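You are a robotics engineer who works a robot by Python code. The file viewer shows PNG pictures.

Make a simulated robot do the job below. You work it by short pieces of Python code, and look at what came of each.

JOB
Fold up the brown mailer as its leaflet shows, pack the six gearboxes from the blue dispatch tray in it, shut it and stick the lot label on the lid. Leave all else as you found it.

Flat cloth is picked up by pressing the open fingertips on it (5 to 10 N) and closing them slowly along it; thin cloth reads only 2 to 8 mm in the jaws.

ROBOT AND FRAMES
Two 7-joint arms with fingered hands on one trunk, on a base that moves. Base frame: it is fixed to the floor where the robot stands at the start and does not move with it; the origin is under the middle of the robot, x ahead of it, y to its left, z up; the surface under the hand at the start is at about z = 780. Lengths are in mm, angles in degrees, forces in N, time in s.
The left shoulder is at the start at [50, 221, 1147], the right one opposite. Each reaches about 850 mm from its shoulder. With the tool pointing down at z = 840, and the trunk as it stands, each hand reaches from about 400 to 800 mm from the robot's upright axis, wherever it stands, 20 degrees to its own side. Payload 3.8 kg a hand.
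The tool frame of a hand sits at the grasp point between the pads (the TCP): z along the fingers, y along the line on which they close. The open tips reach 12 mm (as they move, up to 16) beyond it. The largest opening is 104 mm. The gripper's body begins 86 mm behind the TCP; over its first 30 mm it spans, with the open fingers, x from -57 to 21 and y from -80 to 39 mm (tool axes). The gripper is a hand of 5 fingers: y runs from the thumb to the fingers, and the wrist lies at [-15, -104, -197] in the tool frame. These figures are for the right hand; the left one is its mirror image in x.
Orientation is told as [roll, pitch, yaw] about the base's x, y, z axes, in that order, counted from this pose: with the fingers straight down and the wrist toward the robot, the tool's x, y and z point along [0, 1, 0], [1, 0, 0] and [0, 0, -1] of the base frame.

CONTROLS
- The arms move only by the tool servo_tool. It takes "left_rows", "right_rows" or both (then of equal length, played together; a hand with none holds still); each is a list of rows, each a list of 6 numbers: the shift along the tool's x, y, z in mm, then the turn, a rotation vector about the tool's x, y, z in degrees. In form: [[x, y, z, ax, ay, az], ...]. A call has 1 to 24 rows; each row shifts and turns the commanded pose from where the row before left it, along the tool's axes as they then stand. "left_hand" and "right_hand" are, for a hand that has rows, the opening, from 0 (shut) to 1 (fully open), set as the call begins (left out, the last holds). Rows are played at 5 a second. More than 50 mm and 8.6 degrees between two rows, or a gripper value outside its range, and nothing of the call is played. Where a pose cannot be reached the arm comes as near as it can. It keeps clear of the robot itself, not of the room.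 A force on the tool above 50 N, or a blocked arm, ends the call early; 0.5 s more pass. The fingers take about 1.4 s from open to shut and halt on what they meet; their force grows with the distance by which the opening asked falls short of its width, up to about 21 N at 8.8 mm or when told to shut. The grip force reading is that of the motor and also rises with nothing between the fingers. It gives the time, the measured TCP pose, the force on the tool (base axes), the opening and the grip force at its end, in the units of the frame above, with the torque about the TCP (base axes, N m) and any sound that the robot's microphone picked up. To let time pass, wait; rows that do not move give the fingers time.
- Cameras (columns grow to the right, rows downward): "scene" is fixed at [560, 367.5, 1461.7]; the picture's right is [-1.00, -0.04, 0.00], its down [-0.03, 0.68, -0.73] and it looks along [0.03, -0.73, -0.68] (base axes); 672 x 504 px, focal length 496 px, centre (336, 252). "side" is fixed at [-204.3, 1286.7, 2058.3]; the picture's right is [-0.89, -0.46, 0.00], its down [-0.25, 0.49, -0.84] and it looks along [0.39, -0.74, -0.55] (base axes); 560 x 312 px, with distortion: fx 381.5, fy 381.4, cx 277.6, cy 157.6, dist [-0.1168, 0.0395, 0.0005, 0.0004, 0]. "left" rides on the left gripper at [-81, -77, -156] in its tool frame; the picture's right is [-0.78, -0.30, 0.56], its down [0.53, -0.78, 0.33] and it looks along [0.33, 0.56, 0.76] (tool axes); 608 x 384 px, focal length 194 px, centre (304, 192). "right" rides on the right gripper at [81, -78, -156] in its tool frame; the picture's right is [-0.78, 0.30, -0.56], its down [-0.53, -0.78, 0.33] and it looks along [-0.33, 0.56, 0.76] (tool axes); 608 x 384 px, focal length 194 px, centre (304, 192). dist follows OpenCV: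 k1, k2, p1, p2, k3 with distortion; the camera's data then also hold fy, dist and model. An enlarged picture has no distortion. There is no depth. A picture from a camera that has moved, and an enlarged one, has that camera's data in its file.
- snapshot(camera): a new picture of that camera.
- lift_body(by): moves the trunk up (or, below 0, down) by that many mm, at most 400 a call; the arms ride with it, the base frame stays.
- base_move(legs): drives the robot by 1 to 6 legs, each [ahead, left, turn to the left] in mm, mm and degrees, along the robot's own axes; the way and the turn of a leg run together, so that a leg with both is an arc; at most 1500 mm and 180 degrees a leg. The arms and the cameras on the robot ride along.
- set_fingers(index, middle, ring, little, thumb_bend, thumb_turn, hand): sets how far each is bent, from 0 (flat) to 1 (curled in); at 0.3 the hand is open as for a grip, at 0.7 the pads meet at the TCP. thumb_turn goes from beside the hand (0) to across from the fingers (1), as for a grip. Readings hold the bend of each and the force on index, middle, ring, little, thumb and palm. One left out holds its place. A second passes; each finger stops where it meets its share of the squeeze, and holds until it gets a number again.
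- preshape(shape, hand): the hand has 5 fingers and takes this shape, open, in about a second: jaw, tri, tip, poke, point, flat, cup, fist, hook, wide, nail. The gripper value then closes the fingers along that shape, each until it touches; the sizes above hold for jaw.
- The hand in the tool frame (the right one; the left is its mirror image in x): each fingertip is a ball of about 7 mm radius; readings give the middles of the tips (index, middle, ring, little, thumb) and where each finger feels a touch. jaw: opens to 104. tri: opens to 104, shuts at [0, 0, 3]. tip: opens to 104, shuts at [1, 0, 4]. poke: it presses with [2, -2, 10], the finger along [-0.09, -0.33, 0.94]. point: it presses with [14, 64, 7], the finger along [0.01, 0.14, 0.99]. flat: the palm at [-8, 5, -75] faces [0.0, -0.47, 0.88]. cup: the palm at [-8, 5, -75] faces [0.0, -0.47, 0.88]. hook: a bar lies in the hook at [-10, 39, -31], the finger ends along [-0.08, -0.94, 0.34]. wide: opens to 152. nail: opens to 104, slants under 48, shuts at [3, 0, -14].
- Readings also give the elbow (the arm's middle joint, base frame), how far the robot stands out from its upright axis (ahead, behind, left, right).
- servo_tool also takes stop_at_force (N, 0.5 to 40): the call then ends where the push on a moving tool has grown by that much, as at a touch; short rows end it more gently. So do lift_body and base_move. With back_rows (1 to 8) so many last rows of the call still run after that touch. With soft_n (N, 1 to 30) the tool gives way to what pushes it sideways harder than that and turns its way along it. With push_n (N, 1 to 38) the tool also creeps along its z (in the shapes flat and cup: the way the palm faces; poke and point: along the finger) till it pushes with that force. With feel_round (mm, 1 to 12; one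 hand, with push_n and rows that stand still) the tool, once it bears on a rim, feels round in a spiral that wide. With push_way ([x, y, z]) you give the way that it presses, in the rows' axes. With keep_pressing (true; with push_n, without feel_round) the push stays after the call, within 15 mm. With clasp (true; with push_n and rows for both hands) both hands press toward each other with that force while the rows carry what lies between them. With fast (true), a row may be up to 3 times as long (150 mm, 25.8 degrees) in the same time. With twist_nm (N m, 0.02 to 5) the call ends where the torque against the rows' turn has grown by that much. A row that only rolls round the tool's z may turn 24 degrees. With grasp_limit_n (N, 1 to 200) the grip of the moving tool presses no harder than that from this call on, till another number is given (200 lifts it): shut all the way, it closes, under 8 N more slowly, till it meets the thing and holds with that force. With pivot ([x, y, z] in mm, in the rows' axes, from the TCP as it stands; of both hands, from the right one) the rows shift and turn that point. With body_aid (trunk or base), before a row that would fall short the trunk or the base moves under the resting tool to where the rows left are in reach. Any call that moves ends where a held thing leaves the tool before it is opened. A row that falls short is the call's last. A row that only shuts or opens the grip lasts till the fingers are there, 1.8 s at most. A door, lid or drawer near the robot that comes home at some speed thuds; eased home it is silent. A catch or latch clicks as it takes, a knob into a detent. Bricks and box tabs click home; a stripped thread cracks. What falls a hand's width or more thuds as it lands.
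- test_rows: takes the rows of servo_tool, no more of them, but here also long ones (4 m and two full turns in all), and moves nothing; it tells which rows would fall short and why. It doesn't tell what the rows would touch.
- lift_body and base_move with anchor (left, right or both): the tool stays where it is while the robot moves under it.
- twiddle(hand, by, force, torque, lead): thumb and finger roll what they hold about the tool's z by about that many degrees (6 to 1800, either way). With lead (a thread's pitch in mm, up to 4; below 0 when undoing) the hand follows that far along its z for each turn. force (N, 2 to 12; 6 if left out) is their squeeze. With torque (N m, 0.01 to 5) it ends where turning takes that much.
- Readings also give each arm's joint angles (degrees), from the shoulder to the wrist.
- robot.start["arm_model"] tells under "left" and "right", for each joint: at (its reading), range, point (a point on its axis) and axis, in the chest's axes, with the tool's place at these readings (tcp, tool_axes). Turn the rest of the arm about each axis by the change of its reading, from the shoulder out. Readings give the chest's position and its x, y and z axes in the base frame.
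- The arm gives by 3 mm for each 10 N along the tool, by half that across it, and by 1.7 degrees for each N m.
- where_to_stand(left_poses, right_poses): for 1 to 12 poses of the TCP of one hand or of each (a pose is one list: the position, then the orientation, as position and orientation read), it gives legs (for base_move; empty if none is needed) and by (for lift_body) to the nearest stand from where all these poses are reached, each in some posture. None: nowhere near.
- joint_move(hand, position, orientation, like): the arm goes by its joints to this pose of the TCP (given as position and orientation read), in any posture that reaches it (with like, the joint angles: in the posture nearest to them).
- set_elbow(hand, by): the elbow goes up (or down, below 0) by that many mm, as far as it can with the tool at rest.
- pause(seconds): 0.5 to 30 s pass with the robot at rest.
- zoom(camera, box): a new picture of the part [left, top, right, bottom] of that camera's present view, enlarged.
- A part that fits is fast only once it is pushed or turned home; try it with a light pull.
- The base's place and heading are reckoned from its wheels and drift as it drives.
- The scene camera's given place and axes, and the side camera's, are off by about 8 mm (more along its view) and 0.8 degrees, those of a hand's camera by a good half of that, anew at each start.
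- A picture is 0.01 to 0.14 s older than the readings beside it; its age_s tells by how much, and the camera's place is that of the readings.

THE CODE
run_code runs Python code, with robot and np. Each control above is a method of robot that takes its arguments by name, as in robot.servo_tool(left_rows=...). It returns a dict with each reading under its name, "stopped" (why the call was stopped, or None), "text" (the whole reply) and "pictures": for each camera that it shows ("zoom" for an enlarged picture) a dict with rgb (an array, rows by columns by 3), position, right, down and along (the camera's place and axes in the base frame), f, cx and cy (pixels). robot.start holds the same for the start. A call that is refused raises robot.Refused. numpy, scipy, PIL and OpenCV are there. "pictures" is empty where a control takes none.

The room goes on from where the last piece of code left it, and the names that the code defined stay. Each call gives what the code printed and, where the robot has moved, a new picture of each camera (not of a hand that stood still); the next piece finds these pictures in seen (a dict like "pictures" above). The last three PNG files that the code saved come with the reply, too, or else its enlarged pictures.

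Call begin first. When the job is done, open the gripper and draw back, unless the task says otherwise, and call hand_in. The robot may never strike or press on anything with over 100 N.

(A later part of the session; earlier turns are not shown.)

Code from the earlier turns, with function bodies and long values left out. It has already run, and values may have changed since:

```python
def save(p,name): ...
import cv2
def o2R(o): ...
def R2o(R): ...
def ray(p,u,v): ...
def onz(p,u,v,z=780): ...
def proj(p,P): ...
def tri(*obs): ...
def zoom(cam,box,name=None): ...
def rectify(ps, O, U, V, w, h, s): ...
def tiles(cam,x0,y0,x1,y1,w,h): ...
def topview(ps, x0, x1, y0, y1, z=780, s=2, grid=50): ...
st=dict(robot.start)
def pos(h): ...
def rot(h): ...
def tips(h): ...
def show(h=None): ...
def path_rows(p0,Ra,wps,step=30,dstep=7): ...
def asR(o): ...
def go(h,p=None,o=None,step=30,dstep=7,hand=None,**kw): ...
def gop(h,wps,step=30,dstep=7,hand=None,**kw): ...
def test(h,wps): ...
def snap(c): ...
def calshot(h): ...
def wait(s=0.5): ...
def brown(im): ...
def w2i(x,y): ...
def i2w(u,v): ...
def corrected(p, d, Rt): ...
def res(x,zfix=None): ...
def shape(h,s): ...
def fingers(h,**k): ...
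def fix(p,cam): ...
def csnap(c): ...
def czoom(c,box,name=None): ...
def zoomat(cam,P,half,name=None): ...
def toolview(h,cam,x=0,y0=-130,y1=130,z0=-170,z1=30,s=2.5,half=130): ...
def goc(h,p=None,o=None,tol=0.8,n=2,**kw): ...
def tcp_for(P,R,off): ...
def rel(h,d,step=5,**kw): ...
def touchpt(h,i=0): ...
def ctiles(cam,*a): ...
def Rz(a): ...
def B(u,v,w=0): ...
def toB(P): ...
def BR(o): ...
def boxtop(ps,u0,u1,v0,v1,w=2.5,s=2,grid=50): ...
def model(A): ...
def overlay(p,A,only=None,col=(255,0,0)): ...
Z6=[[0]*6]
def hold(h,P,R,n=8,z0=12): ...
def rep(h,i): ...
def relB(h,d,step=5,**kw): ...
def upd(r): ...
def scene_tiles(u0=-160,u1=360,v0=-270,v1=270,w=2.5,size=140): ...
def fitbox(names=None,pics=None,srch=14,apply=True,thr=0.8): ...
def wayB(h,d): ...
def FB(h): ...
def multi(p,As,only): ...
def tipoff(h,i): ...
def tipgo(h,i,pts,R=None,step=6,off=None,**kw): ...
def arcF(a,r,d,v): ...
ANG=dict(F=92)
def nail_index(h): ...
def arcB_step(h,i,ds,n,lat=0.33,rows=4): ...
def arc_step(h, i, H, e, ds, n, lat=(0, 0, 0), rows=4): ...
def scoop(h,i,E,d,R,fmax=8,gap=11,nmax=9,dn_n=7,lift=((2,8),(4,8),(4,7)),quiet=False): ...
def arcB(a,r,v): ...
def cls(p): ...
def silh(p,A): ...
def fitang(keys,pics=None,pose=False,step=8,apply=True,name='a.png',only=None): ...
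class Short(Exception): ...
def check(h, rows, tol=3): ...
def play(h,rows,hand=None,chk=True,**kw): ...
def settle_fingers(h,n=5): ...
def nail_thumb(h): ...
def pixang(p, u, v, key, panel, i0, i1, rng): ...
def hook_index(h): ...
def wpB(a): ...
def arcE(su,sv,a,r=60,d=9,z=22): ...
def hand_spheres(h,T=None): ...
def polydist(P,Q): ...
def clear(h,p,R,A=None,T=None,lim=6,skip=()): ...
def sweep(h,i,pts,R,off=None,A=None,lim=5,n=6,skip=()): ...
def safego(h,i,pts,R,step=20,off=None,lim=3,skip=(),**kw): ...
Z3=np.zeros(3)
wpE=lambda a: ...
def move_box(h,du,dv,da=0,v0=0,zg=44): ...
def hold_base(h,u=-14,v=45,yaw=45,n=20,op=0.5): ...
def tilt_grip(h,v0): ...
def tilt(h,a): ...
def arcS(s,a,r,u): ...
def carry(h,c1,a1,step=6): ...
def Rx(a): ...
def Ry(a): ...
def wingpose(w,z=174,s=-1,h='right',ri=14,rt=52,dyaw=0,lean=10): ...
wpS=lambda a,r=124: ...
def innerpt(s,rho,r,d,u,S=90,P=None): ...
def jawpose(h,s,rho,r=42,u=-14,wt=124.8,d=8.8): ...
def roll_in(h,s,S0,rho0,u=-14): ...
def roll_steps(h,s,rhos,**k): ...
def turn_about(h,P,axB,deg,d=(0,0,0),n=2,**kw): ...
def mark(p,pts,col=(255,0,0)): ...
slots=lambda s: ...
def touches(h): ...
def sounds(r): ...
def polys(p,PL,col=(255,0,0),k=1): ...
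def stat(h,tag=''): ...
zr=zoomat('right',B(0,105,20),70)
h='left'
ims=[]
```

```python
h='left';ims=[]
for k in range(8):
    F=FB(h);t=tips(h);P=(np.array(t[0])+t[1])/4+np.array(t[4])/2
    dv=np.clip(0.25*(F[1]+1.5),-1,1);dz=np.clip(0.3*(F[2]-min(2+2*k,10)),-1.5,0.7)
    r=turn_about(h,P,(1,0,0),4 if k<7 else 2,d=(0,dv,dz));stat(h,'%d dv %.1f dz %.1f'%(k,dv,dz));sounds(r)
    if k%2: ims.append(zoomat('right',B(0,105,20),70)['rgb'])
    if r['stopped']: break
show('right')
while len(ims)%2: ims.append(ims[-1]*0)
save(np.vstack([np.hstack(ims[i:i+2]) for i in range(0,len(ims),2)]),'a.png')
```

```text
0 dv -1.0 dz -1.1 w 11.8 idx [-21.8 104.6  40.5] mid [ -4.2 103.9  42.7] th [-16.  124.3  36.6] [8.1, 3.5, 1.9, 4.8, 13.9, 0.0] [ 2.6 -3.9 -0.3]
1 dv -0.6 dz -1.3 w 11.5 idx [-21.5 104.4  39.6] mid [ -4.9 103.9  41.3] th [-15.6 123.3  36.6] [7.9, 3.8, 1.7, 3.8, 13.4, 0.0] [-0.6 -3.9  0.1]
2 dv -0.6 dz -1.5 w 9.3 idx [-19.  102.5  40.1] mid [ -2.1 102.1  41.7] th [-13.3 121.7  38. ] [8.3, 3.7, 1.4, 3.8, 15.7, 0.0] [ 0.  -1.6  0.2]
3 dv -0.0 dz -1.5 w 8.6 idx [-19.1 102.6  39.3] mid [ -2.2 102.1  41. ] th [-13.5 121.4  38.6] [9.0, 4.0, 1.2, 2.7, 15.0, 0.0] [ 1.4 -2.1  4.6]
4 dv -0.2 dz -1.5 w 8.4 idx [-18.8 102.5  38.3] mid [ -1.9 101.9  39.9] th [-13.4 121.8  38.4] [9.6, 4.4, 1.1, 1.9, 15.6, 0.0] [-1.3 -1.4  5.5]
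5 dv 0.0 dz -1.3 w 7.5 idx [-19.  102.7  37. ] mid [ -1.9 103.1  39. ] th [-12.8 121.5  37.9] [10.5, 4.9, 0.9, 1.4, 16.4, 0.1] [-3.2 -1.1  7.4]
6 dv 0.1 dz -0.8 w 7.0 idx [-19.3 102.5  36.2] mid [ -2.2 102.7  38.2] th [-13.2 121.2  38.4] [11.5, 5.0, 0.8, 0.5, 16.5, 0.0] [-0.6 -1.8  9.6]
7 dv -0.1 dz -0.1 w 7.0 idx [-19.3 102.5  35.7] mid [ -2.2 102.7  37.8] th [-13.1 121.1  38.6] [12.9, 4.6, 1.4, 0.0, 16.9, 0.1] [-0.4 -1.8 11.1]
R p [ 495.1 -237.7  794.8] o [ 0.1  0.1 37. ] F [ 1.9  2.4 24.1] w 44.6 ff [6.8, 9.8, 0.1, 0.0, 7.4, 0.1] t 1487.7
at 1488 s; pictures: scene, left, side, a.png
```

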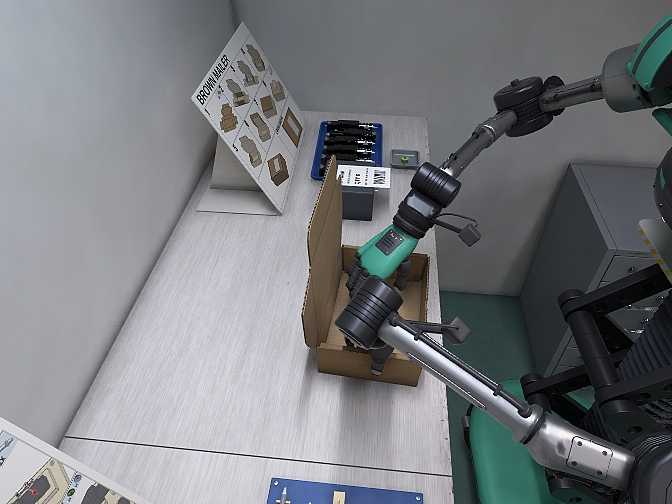

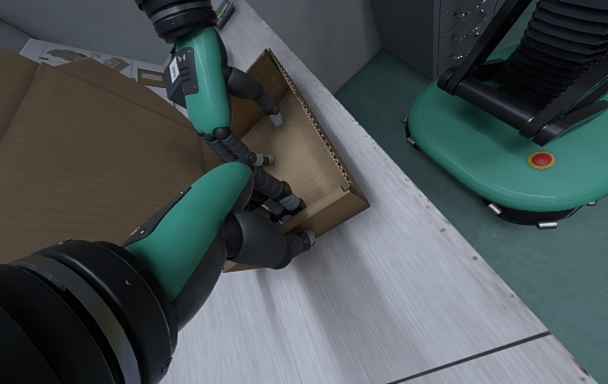

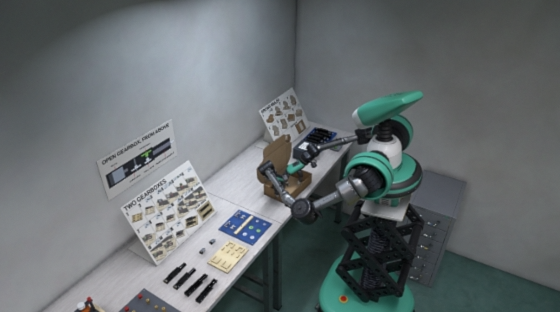

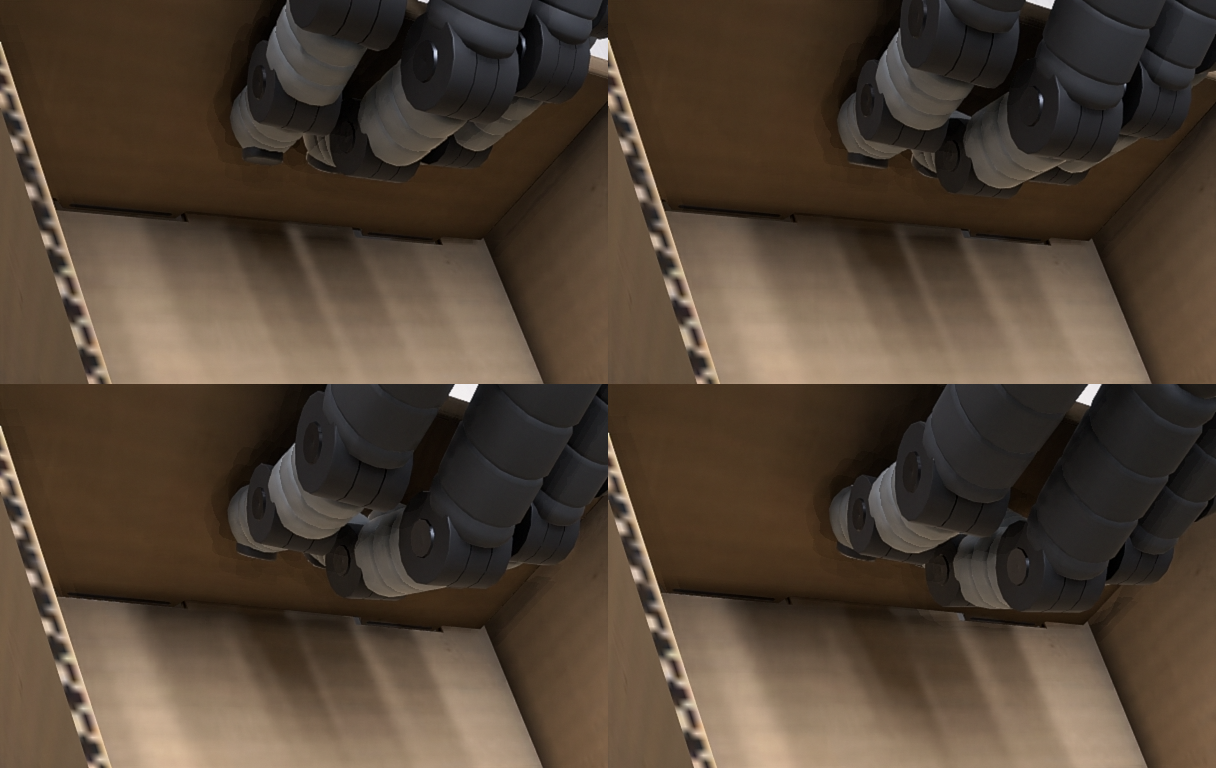

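```python
print(st['text'][:1500])
z1=zoomat('right',B(-40,108,5),28);z2=zoomat('right',B(45,108,5),28)
save(np.vstack([cv2.resize(z['rgb'],None,fx=1.6,fy=1.6) for z in(z1,z2)]),'a.png')
save(zoomat('left',B(-70,110,65),40),'b.png')
save(np.vstack([zoomat('scene',B(-70,110,65),30)['rgb'],zoomat('scene',B(60,110,65),30)['rgb']]),'c.png')
```

```text
time_s: 1487.7
left_position: [510.6, -85.1, 820.2]
left_orientation: [0.3, 7.1, -97.7]
left_force: [-0.6, -1.7, 11.1]
left_torque: [-0.1, 0.03, -0.02]
left_width: 7.0
left_gripper_force: 21.2
left_shape: jaw
left_bend: [0.69, 0.69, 0.68, 0.7, 0.68, 1.0]
left_finger forces: [12.9, 4.6, 1.4, 0.0, 16.9, 0.1]
left_fingertips: [[-5.8, 10.3, 3.2], [11.3, 9.9, 1.2], [26.9, 10.6, -0.2], [43.1, 9.9, -12.9], [0.4, -8.5, 2.7]]
left_touch: [[-5.9, 6.3, 3.8], [10.9, 4.8, 3.3], [26.9, 4.2, 0.0], -, [-0.3, -3.8, 2.3]]
left_joint angles: [56.1, 30.2, -50.1, 81.2, 79.1, -83.4, -61.7]
left_elbow: [259.9, 164.7, 999.6]
right_position: [495.1, -237.7, 794.8]
right_orientation: [0.1, 0.1, 37.0]
right_force: [1.9, 2.4, 24.1]
right_still pressing with: 25
right_torque: [0.16, -0.19, -0.02]
right_width: 44.6
right_gripper_force: 0.1
right_shape: jaw
right_bend: [0.53, 0.53, 0.53, 0.53, 0.53, 1.0]
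right_finger forces: [6.8, 9.8, 0.1, 0.0, 7.4, 0.1]
right_fingertips: [[5.6, 29.1, 4.1], [-10.9, 29.0, 3.4], [-28.1, 29.9, 1.0], [-42.2, 31.3, -12.4], [-0.2, -30.0, 2.8]]
right_touch: [[10.1, 31.4, 12.3], [-9.3, 27.7, 12.0], -, -, [4.1, -33.7, 11.7]]
right_joint angles: [53.0, 40.5, -66.1, 105.2, 42.9, -56.7, 24.3]
right_elbow: [221.1, -574.7, 1000.5]
left joints allow a turn about the tool's z of: [120.0, -150.0]
trunk travel left (down, up): [-237.0, 219.0]
robot x, y, heading: [-1.6, -182.4, 0.0]
stands out: [587.0, 326.0, 429.0, 465.0]
chest position: [2.6, -183.6, 1165.0]
chest axes: [[0.9922, -0.0025
at 1488 s; pictures: a.png, b.png, c.png
```

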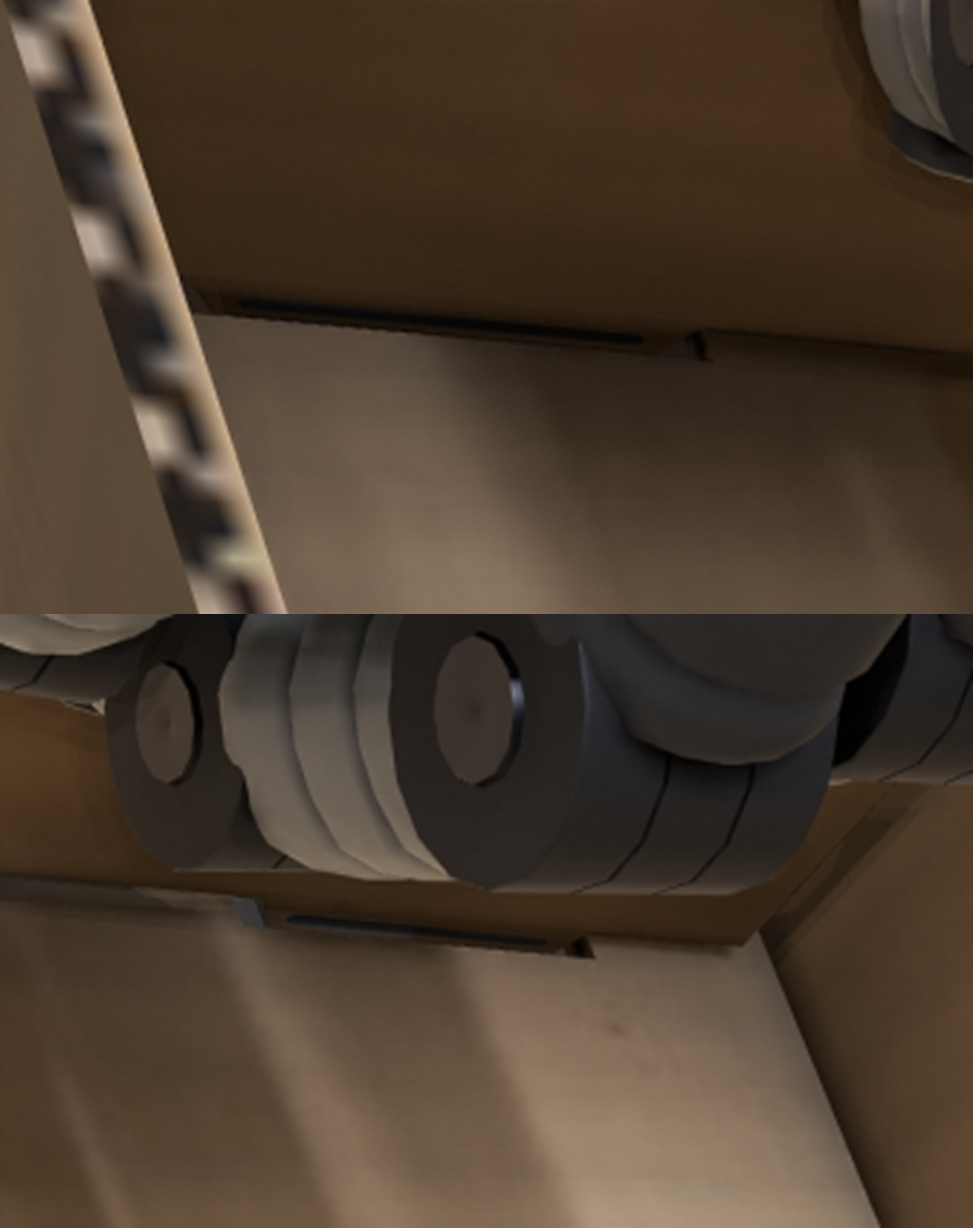

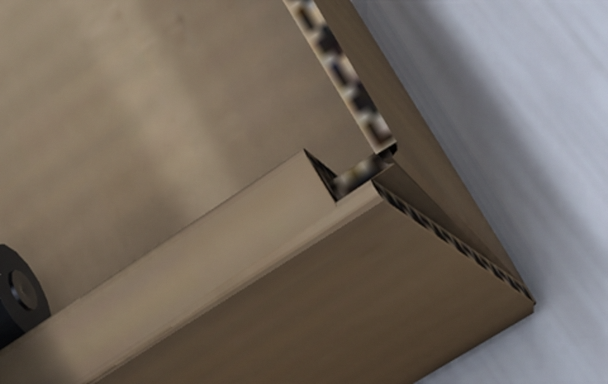

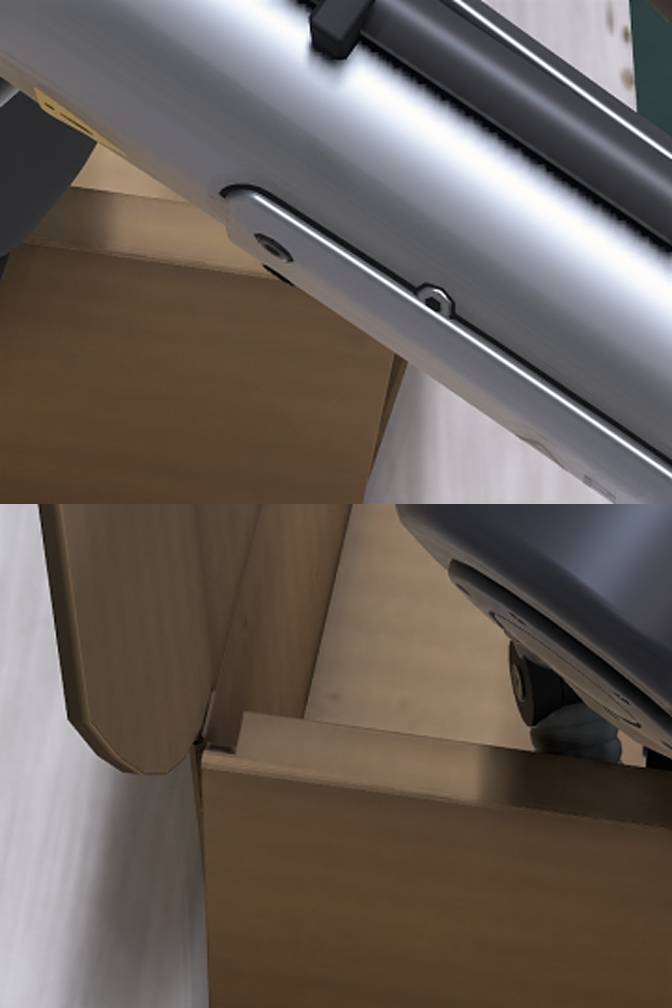

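```python
_upd0=upd
HEARD=[]
def upd(r):
    x=_upd0(r)
    if r.get('heard'): print('  HEARD',r['heard'],r.get('time_s'));HEARD.append((r.get('time_s'),r['heard']))
    return x
h='left'
for k in range(3):
    F=FB(h);t=tips(h);P=(np.array(t[0])+t[1])/4+np.array(t[4])/2
    dv=np.clip(0.25*(F[1]+0),-1,1);dz=np.clip(0.3*(F[2]-15),-1.5,0.7)
    r=turn_about(h,P,(1,0,0),1.5,d=(0,dv,dz));stat(h,'%d dv %.1f dz %.1f'%(k,dv,dz));print(sounds(r))
wait(10)
z1=zoomat('right',B(-40,108,5),28);z2=zoomat('right',B(45,108,5),28)
save(np.vstack([cv2.resize(z['rgb'],None,fx=1.6,fy=1.6) for z in(z1,z2)]),'a.png')
```

```text
0 dv -0.4 dz -1.2 w 6.9 idx [-21.  104.3  36. ] mid [ -3.9 102.6  37.9] th [-14.8 121.   39.1] [12.2, 4.7, 1.3, 0.1, 17.7, 0.0] [-0.  -0.5 11.1]
[]
1 dv -0.1 dz -1.2 w 6.9 idx [-20.9 104.5  35.6] mid [ -3.8 102.7  37.3] th [-14.7 121.1  39.1] [13.7, 5.0, 1.2, 0.0, 18.7, 0.1] [-0.8 -1.4 13.1]
[]
2 dv -0.4 dz -0.6 w 6.9 idx [-21.1 104.3  35.2] mid [ -4.  102.6  37. ] th [-15.  122.4  38.7] [14.1, 5.1, 1.2, 0.0, 19.0, 0.0] [-0.2 -2.2 14.4]
[]
at 1500 s; pictures: scene, left, side, a.png
```

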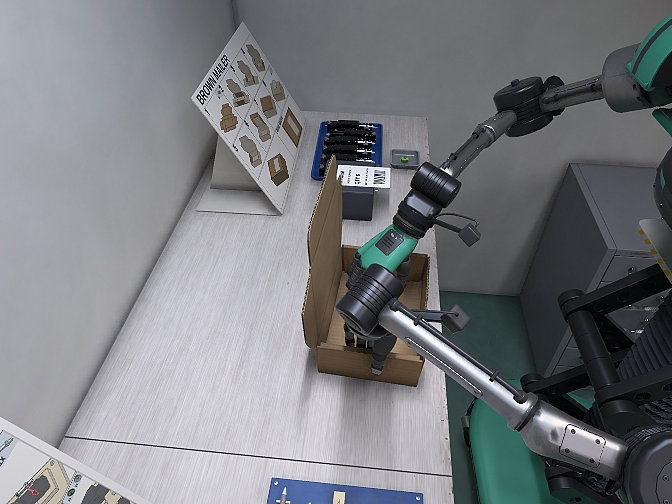

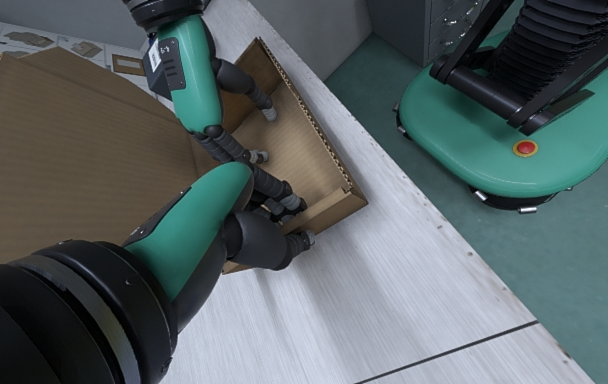

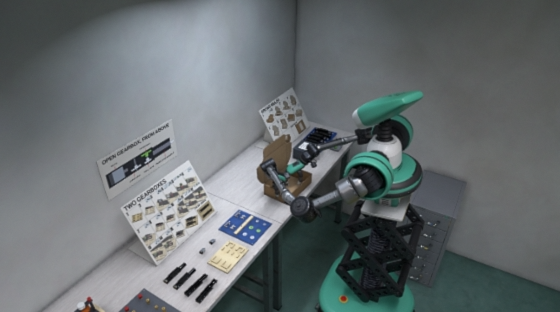

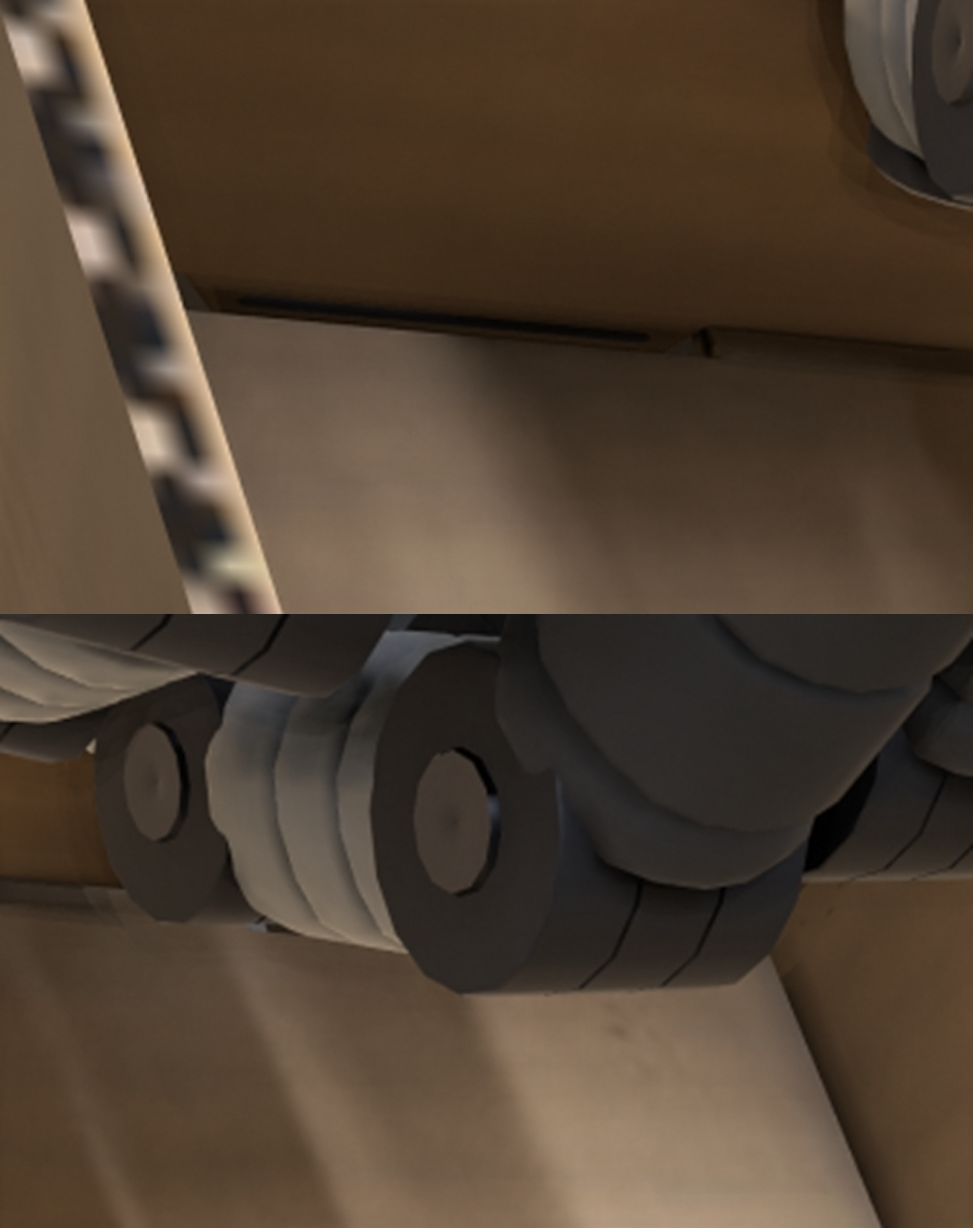

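```python
h='left'
t=tips(h);P=(np.array(t[0])+t[1])/4+np.array(t[4])/2
r=play(h,Z6*2,hand=0.12);stat(h)
relB(h,[0,0,3],1);r=play(h,Z6*2,hand=0.35);stat(h)
turn_about(h,P,(1,0,0),-10,d=(0,0,10));stat(h)
relB(h,[0,0,55],12);wait(3)
z1=zoomat('right',B(-40,108,5),28);z2=zoomat('right',B(45,108,5),28)
save(np.vstack([cv2.resize(z['rgb'],None,fx=1.6,fy=1.6) for z in(z1,z2)]),'a.png')
z1=zoomat('scene',B(-40,-108,5),25);z2=zoomat('left',B(-40,-108,5),25)
save(np.vstack([z1['rgb'][:,:608],z2['rgb']]),'b.png')
```

```text
w 13.3 idx [-20.5  99.7  33.1] mid [-2.2 99.8 34.8] th [-14.9 125.   40.5] [0.1, 0.5, 0.1, 0.0, 0.5, 0.0] [-0.8 -0.6 -0. ]
 w 37.0 idx [-21.   88.3  27.1] mid [-5.1 89.4 27.9] th [-16.2 138.8  38.8] [0.0, 0.0, 0.0, 0.1, 0.0, 0.0] [-0.  -0.2 -0.1]
 w 37.0 idx [-19.4  87.3  41.7] mid [-3.5 88.5 42.3] th [-14.4 139.1  44.3] [0.0, 0.0, 0.0, 0.1, 0.0, 0.0] [-0.5 -0.6 -0.3]
at 1510 s; pictures: scene, left, side, a.png, b.png
```

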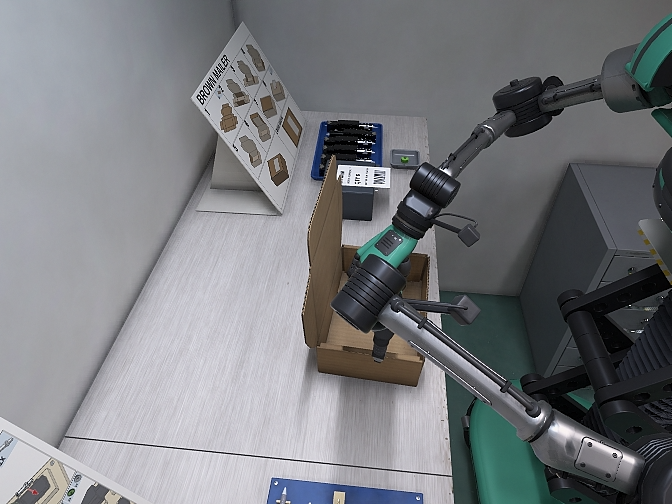

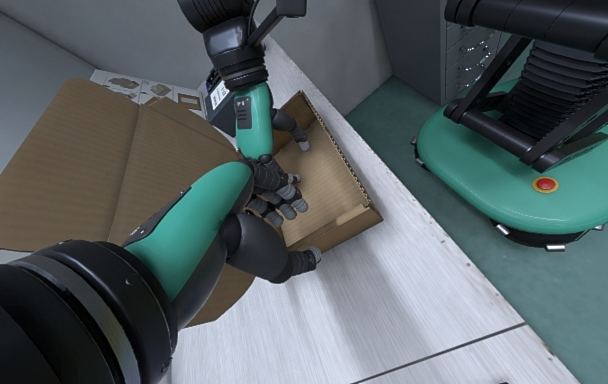

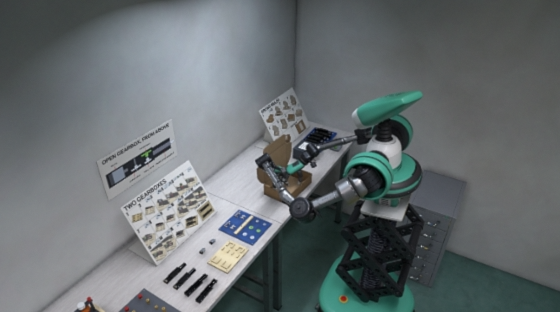

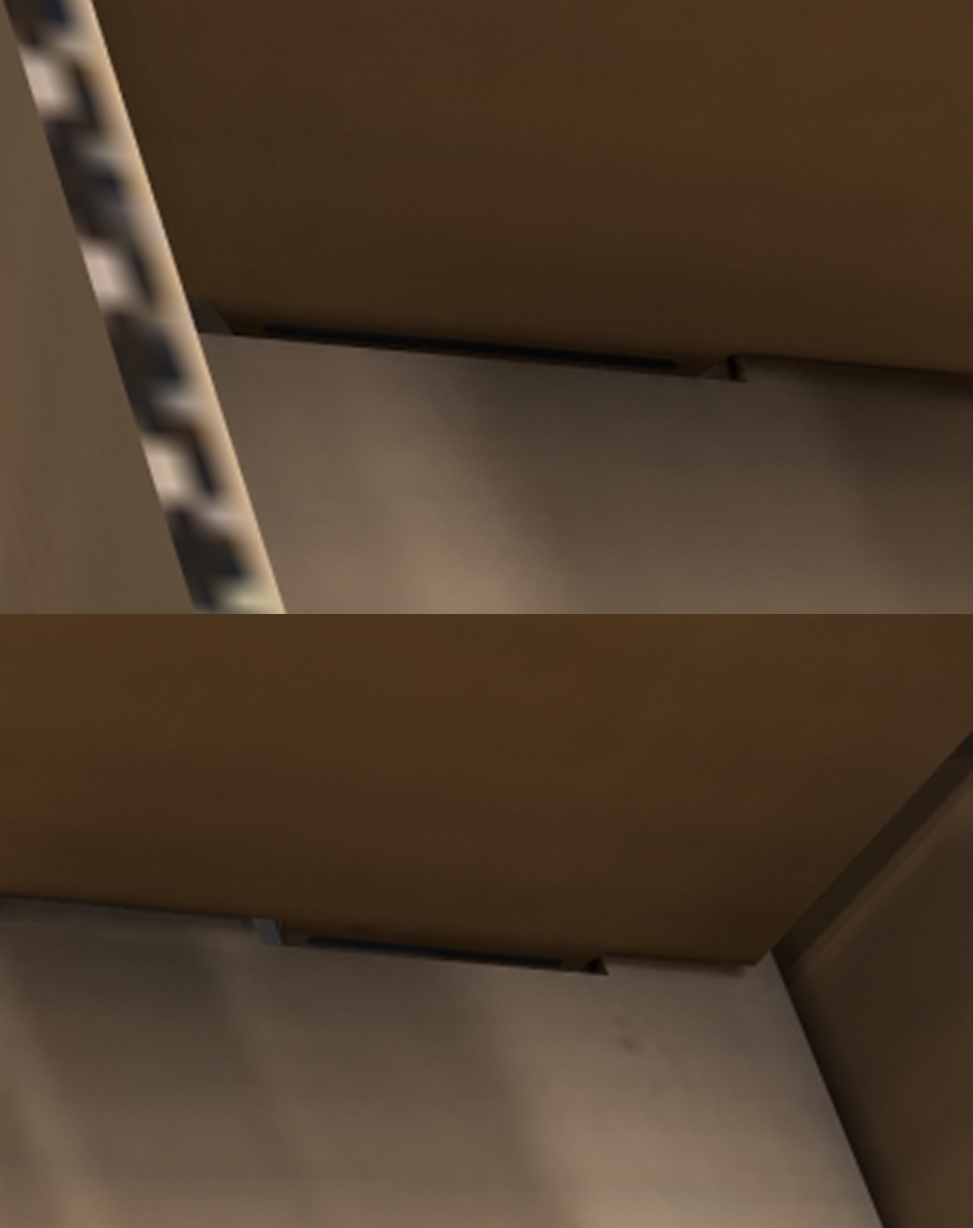

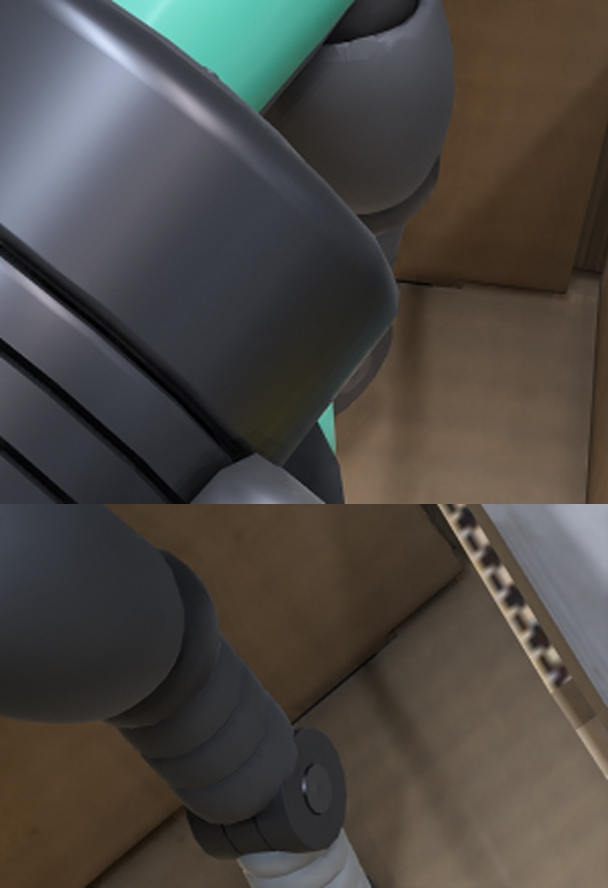

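```python
print(st['heard'])
ANG.update(Sl=90,Pl=90,Il=90,EBl=90,EFl=90)
h='left';R_=BR([0,0,-90])
play(h,Z6*3,hand=0.3)
off=tipoff(h,0)
for u in (-40,):
    safego(h,0,[(u,109,100),(u,109,88)],R_,10)
    goc(h,tcp_for(B(u,109.5,84),R_,off),R_)
    rel(h,[0,0,-12],1,stop_at_force=2);rep(h,0)
    r=play(h,Z6*10,push_n=16);rep(h,0);stat(h);print(sounds(r))
    z1=zoomat('right',B(-40,108,5),28);z2=zoomat('right',B(45,108,5),28)
    rel(h,[0,0,20],5)
save(np.vstack([cv2.resize(z['rgb'],None,fx=1.6,fy=1.6) for z in(z1,z2)]),'a.png')
```

```text
click, click
l tip [-39.  108.7  77.6] touch None F [ 1.3 -1.   2.3] ff [0.0, 2.5, 0.1, 0.0, 0.0, 0.0] STOP
l tip [-38.8 106.   75.2] touch None F [-0.6  0.5 18.4] ff [0.1, 17.9, 0.0, 0.0, 0.1, 0.0] 
 w 30.6 idx [-38.8 106.   75.2] mid [-21.3 107.2  75.7] th [-33.1 152.5  76. ] [0.1, 17.9, 0.0, 0.0, 0.1, 0.0] [ 0.8 -0.7 14.2]
[]
at 1523 s; pictures: scene, right, left, side, a.png
```

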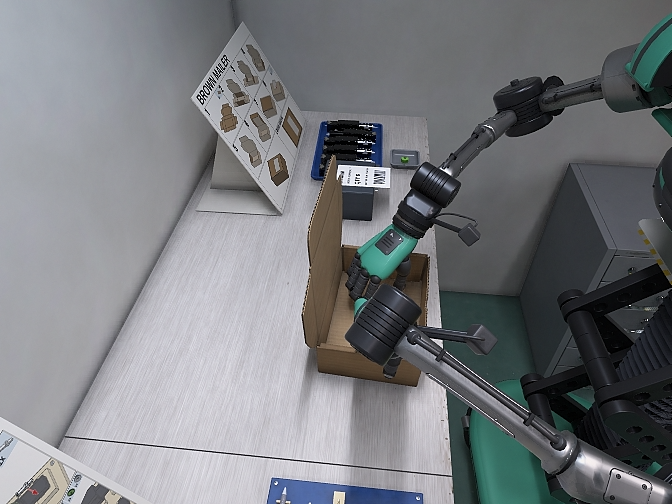

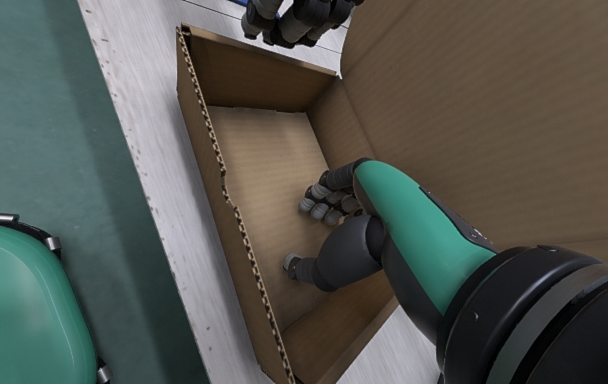

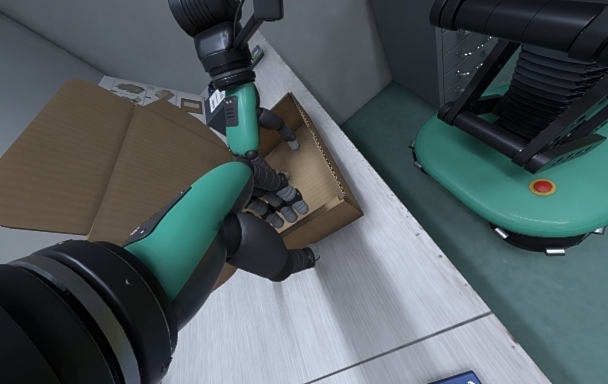

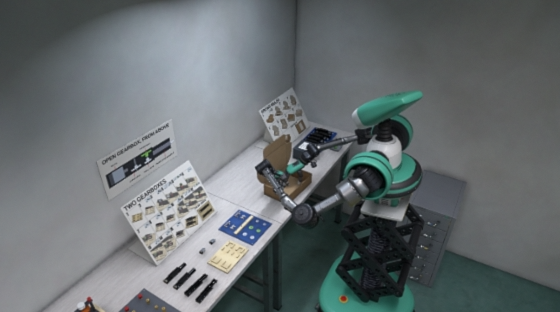

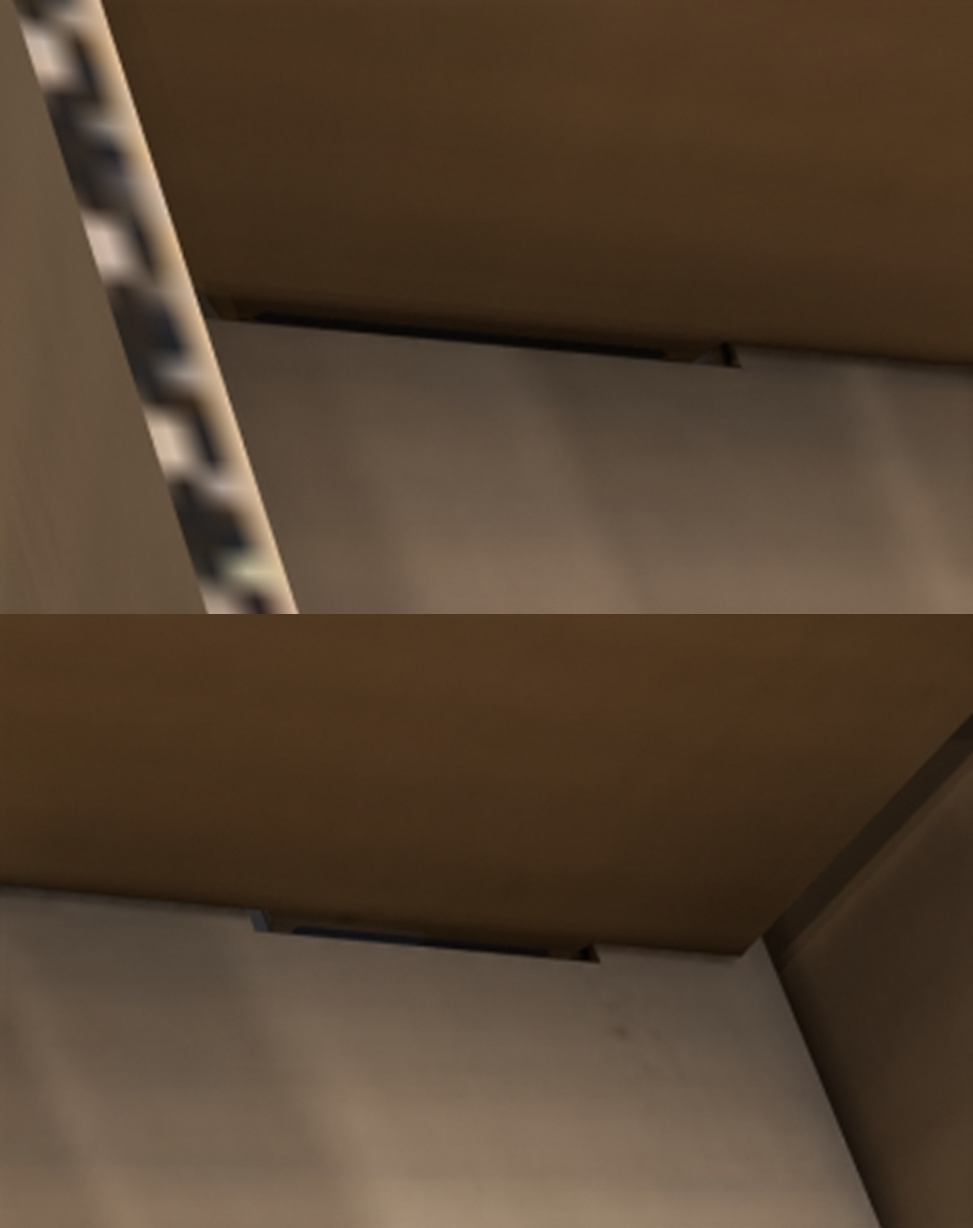

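```python
z1=zoomat('right',B(-40,108,5),28);z2=zoomat('right',B(45,108,5),28)
PRh=toB(pos('right'));print(PRh)
h='right';rel(h,[0,0,6],2);rel(h,[0,0,100],20);safego(h,0,[(-50,-200,170)],BR([0,0,50]),25,Z3)
h='left';play(h,Z6*2,hand=0.42)
safego(h,0,[(-20,100,110),(-12,45,110),(-10,42,40)],BR([0,0,-45]),20,Z3);goc(h,B(PRh[0],-PRh[1],22),BR([0,0,-45]))
y1=zoomat('left',B(-40,-108,5),28);y2=zoomat('left',B(45,-108,5),28)
save(np.vstack([np.hstack([z1['rgb'],y1['rgb'][:,::-1]]),np.hstack([z2['rgb'],y2['rgb'][:,::-1]])]),'a.png')
```

```text
[ -7.6 -40.   15.5]
at 1534 s; pictures: scene, right, left, side, a.png
```

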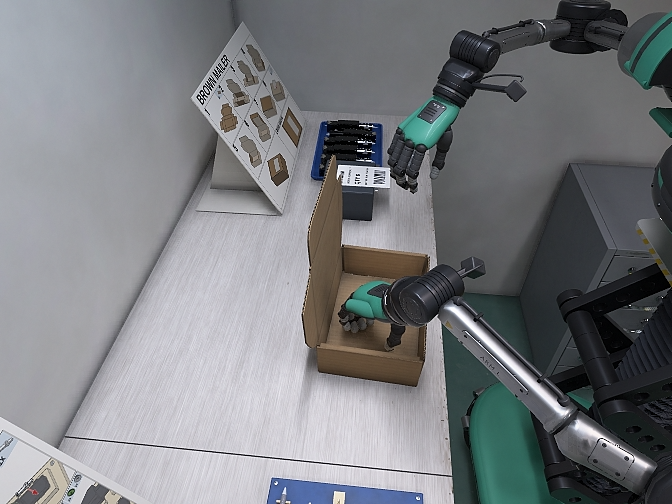

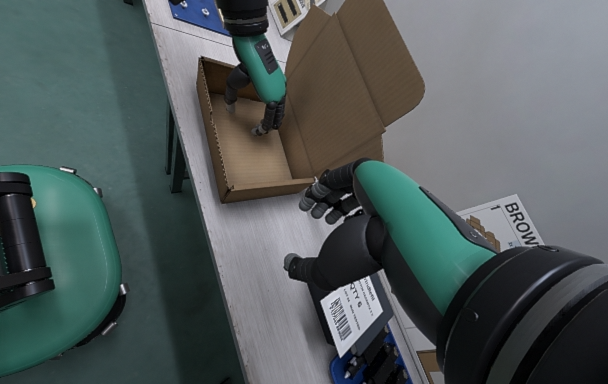

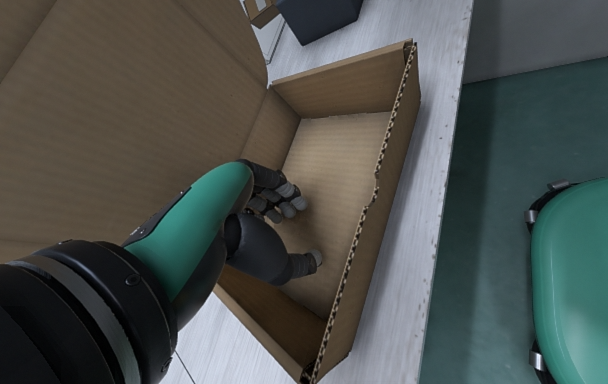

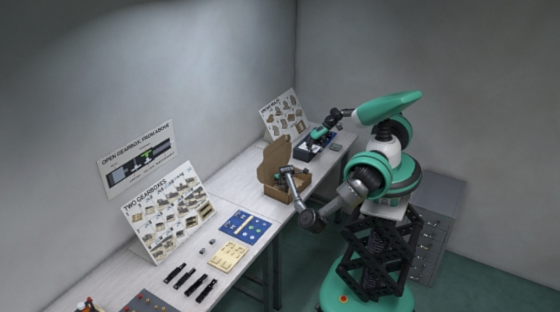

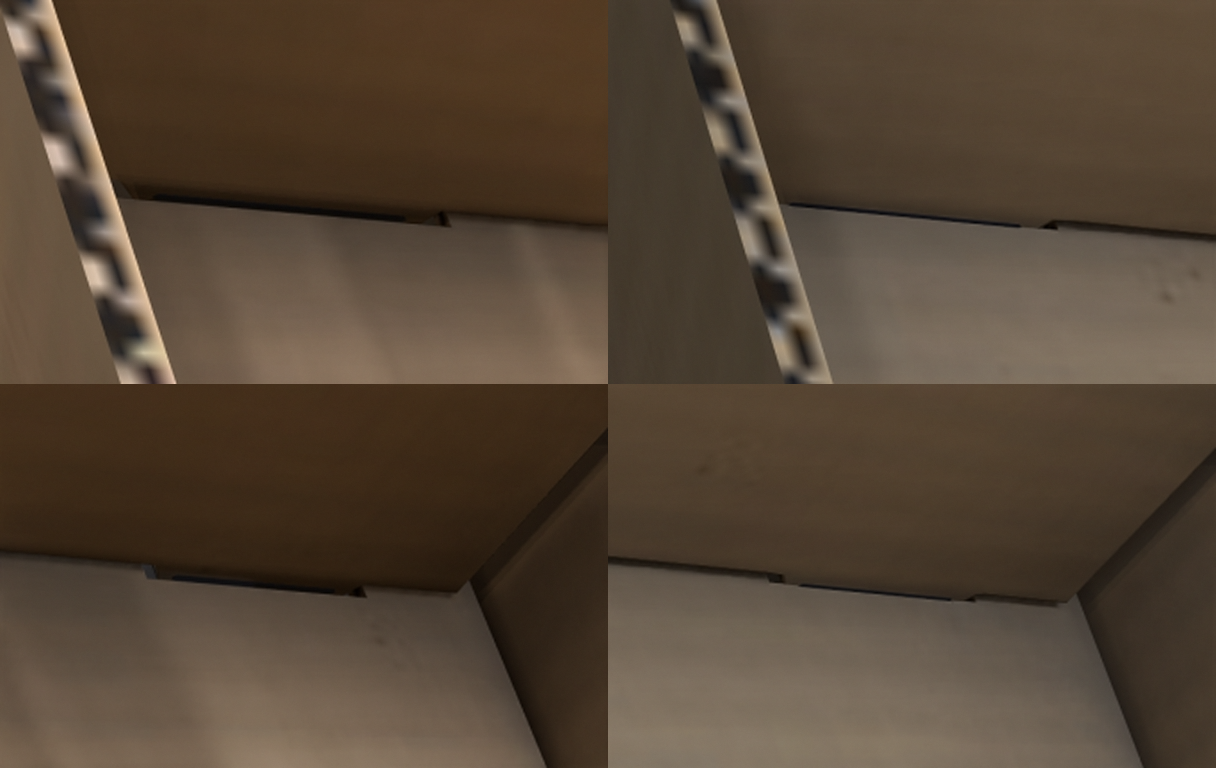

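```python
h='left';rel(h,[0,0,110],20);safego(h,0,[(-70,230,190)],BR([0,0,-45]),30,Z3)
h='right';print(test(h,[([470,-640,1000],[0,0,20]),([480,-760,1000],[0,0,0])]))
z=zoomat('scene',[580,-720,800],70);save(z,'a.png')
print(st['stands out'])
```

```text
every row is in reach
right fingertips at the last pose, as now bent (base frame): [[510.0, -753.0, 999.0], [510.0, -770.0, 999.0], [511.0, -787.0, 1002.0], [512.0, -802.0, 1015.0], [451.0, -759.0, 1000.0]]
[545.0, 326.0, 548.0, 575.0]
at 1538 s; pictures: scene, left, side, a.png
```

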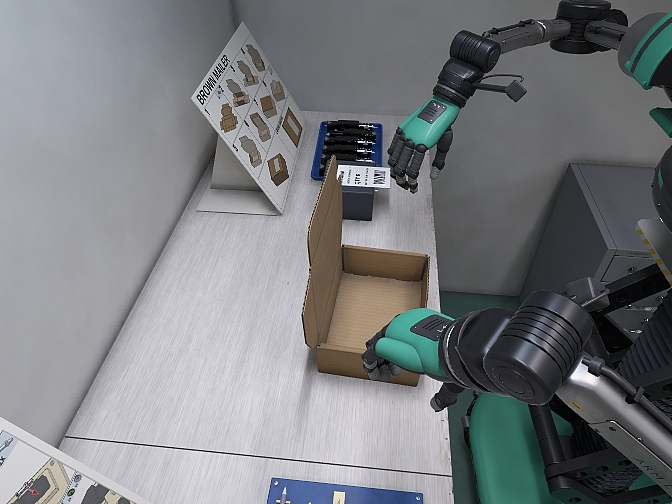

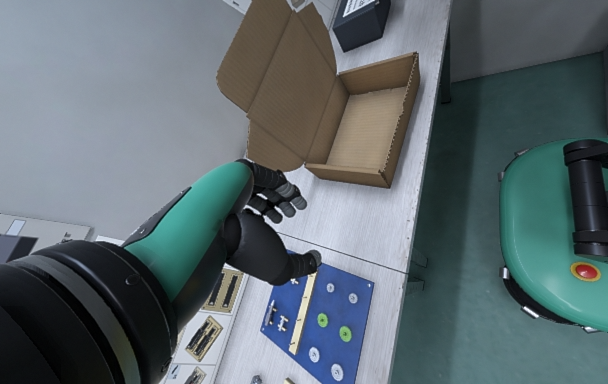

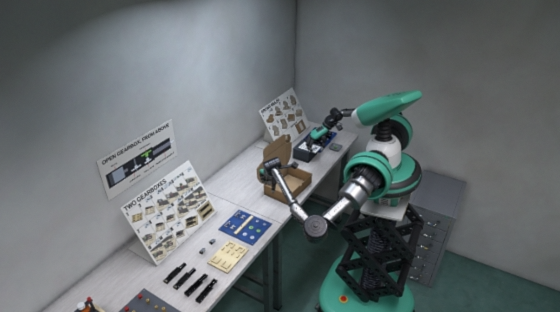

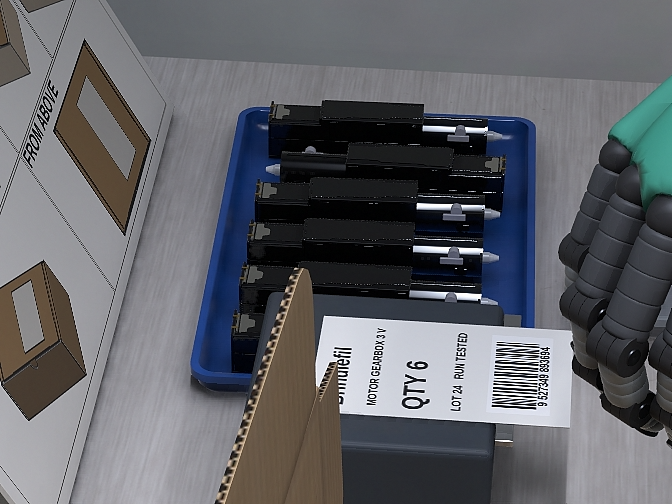

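```python
h='right'
gop(h,[([440,-520,1000],[0,0,20]),([450,-780,985],[0,0,-10])],40)
pA=csnap('right');zA=zoomat('right',[580,-720,800],110)
save(cv2.resize(zA['rgb'],None,fx=2,fy=2),'a.png');show(h)
```

```text
gop right err 6.9 None
R p [ 453.1 -778.4  990.9] o [-0.2 -0.1 -9.8] F [ 0.  -0.8  0.8] w 42.9 ff [0.1, 0.1, 0.0, 0.2, 0.0, 0.1] t 1540.5
at 1540 s; pictures: scene, right, side, a.png
```

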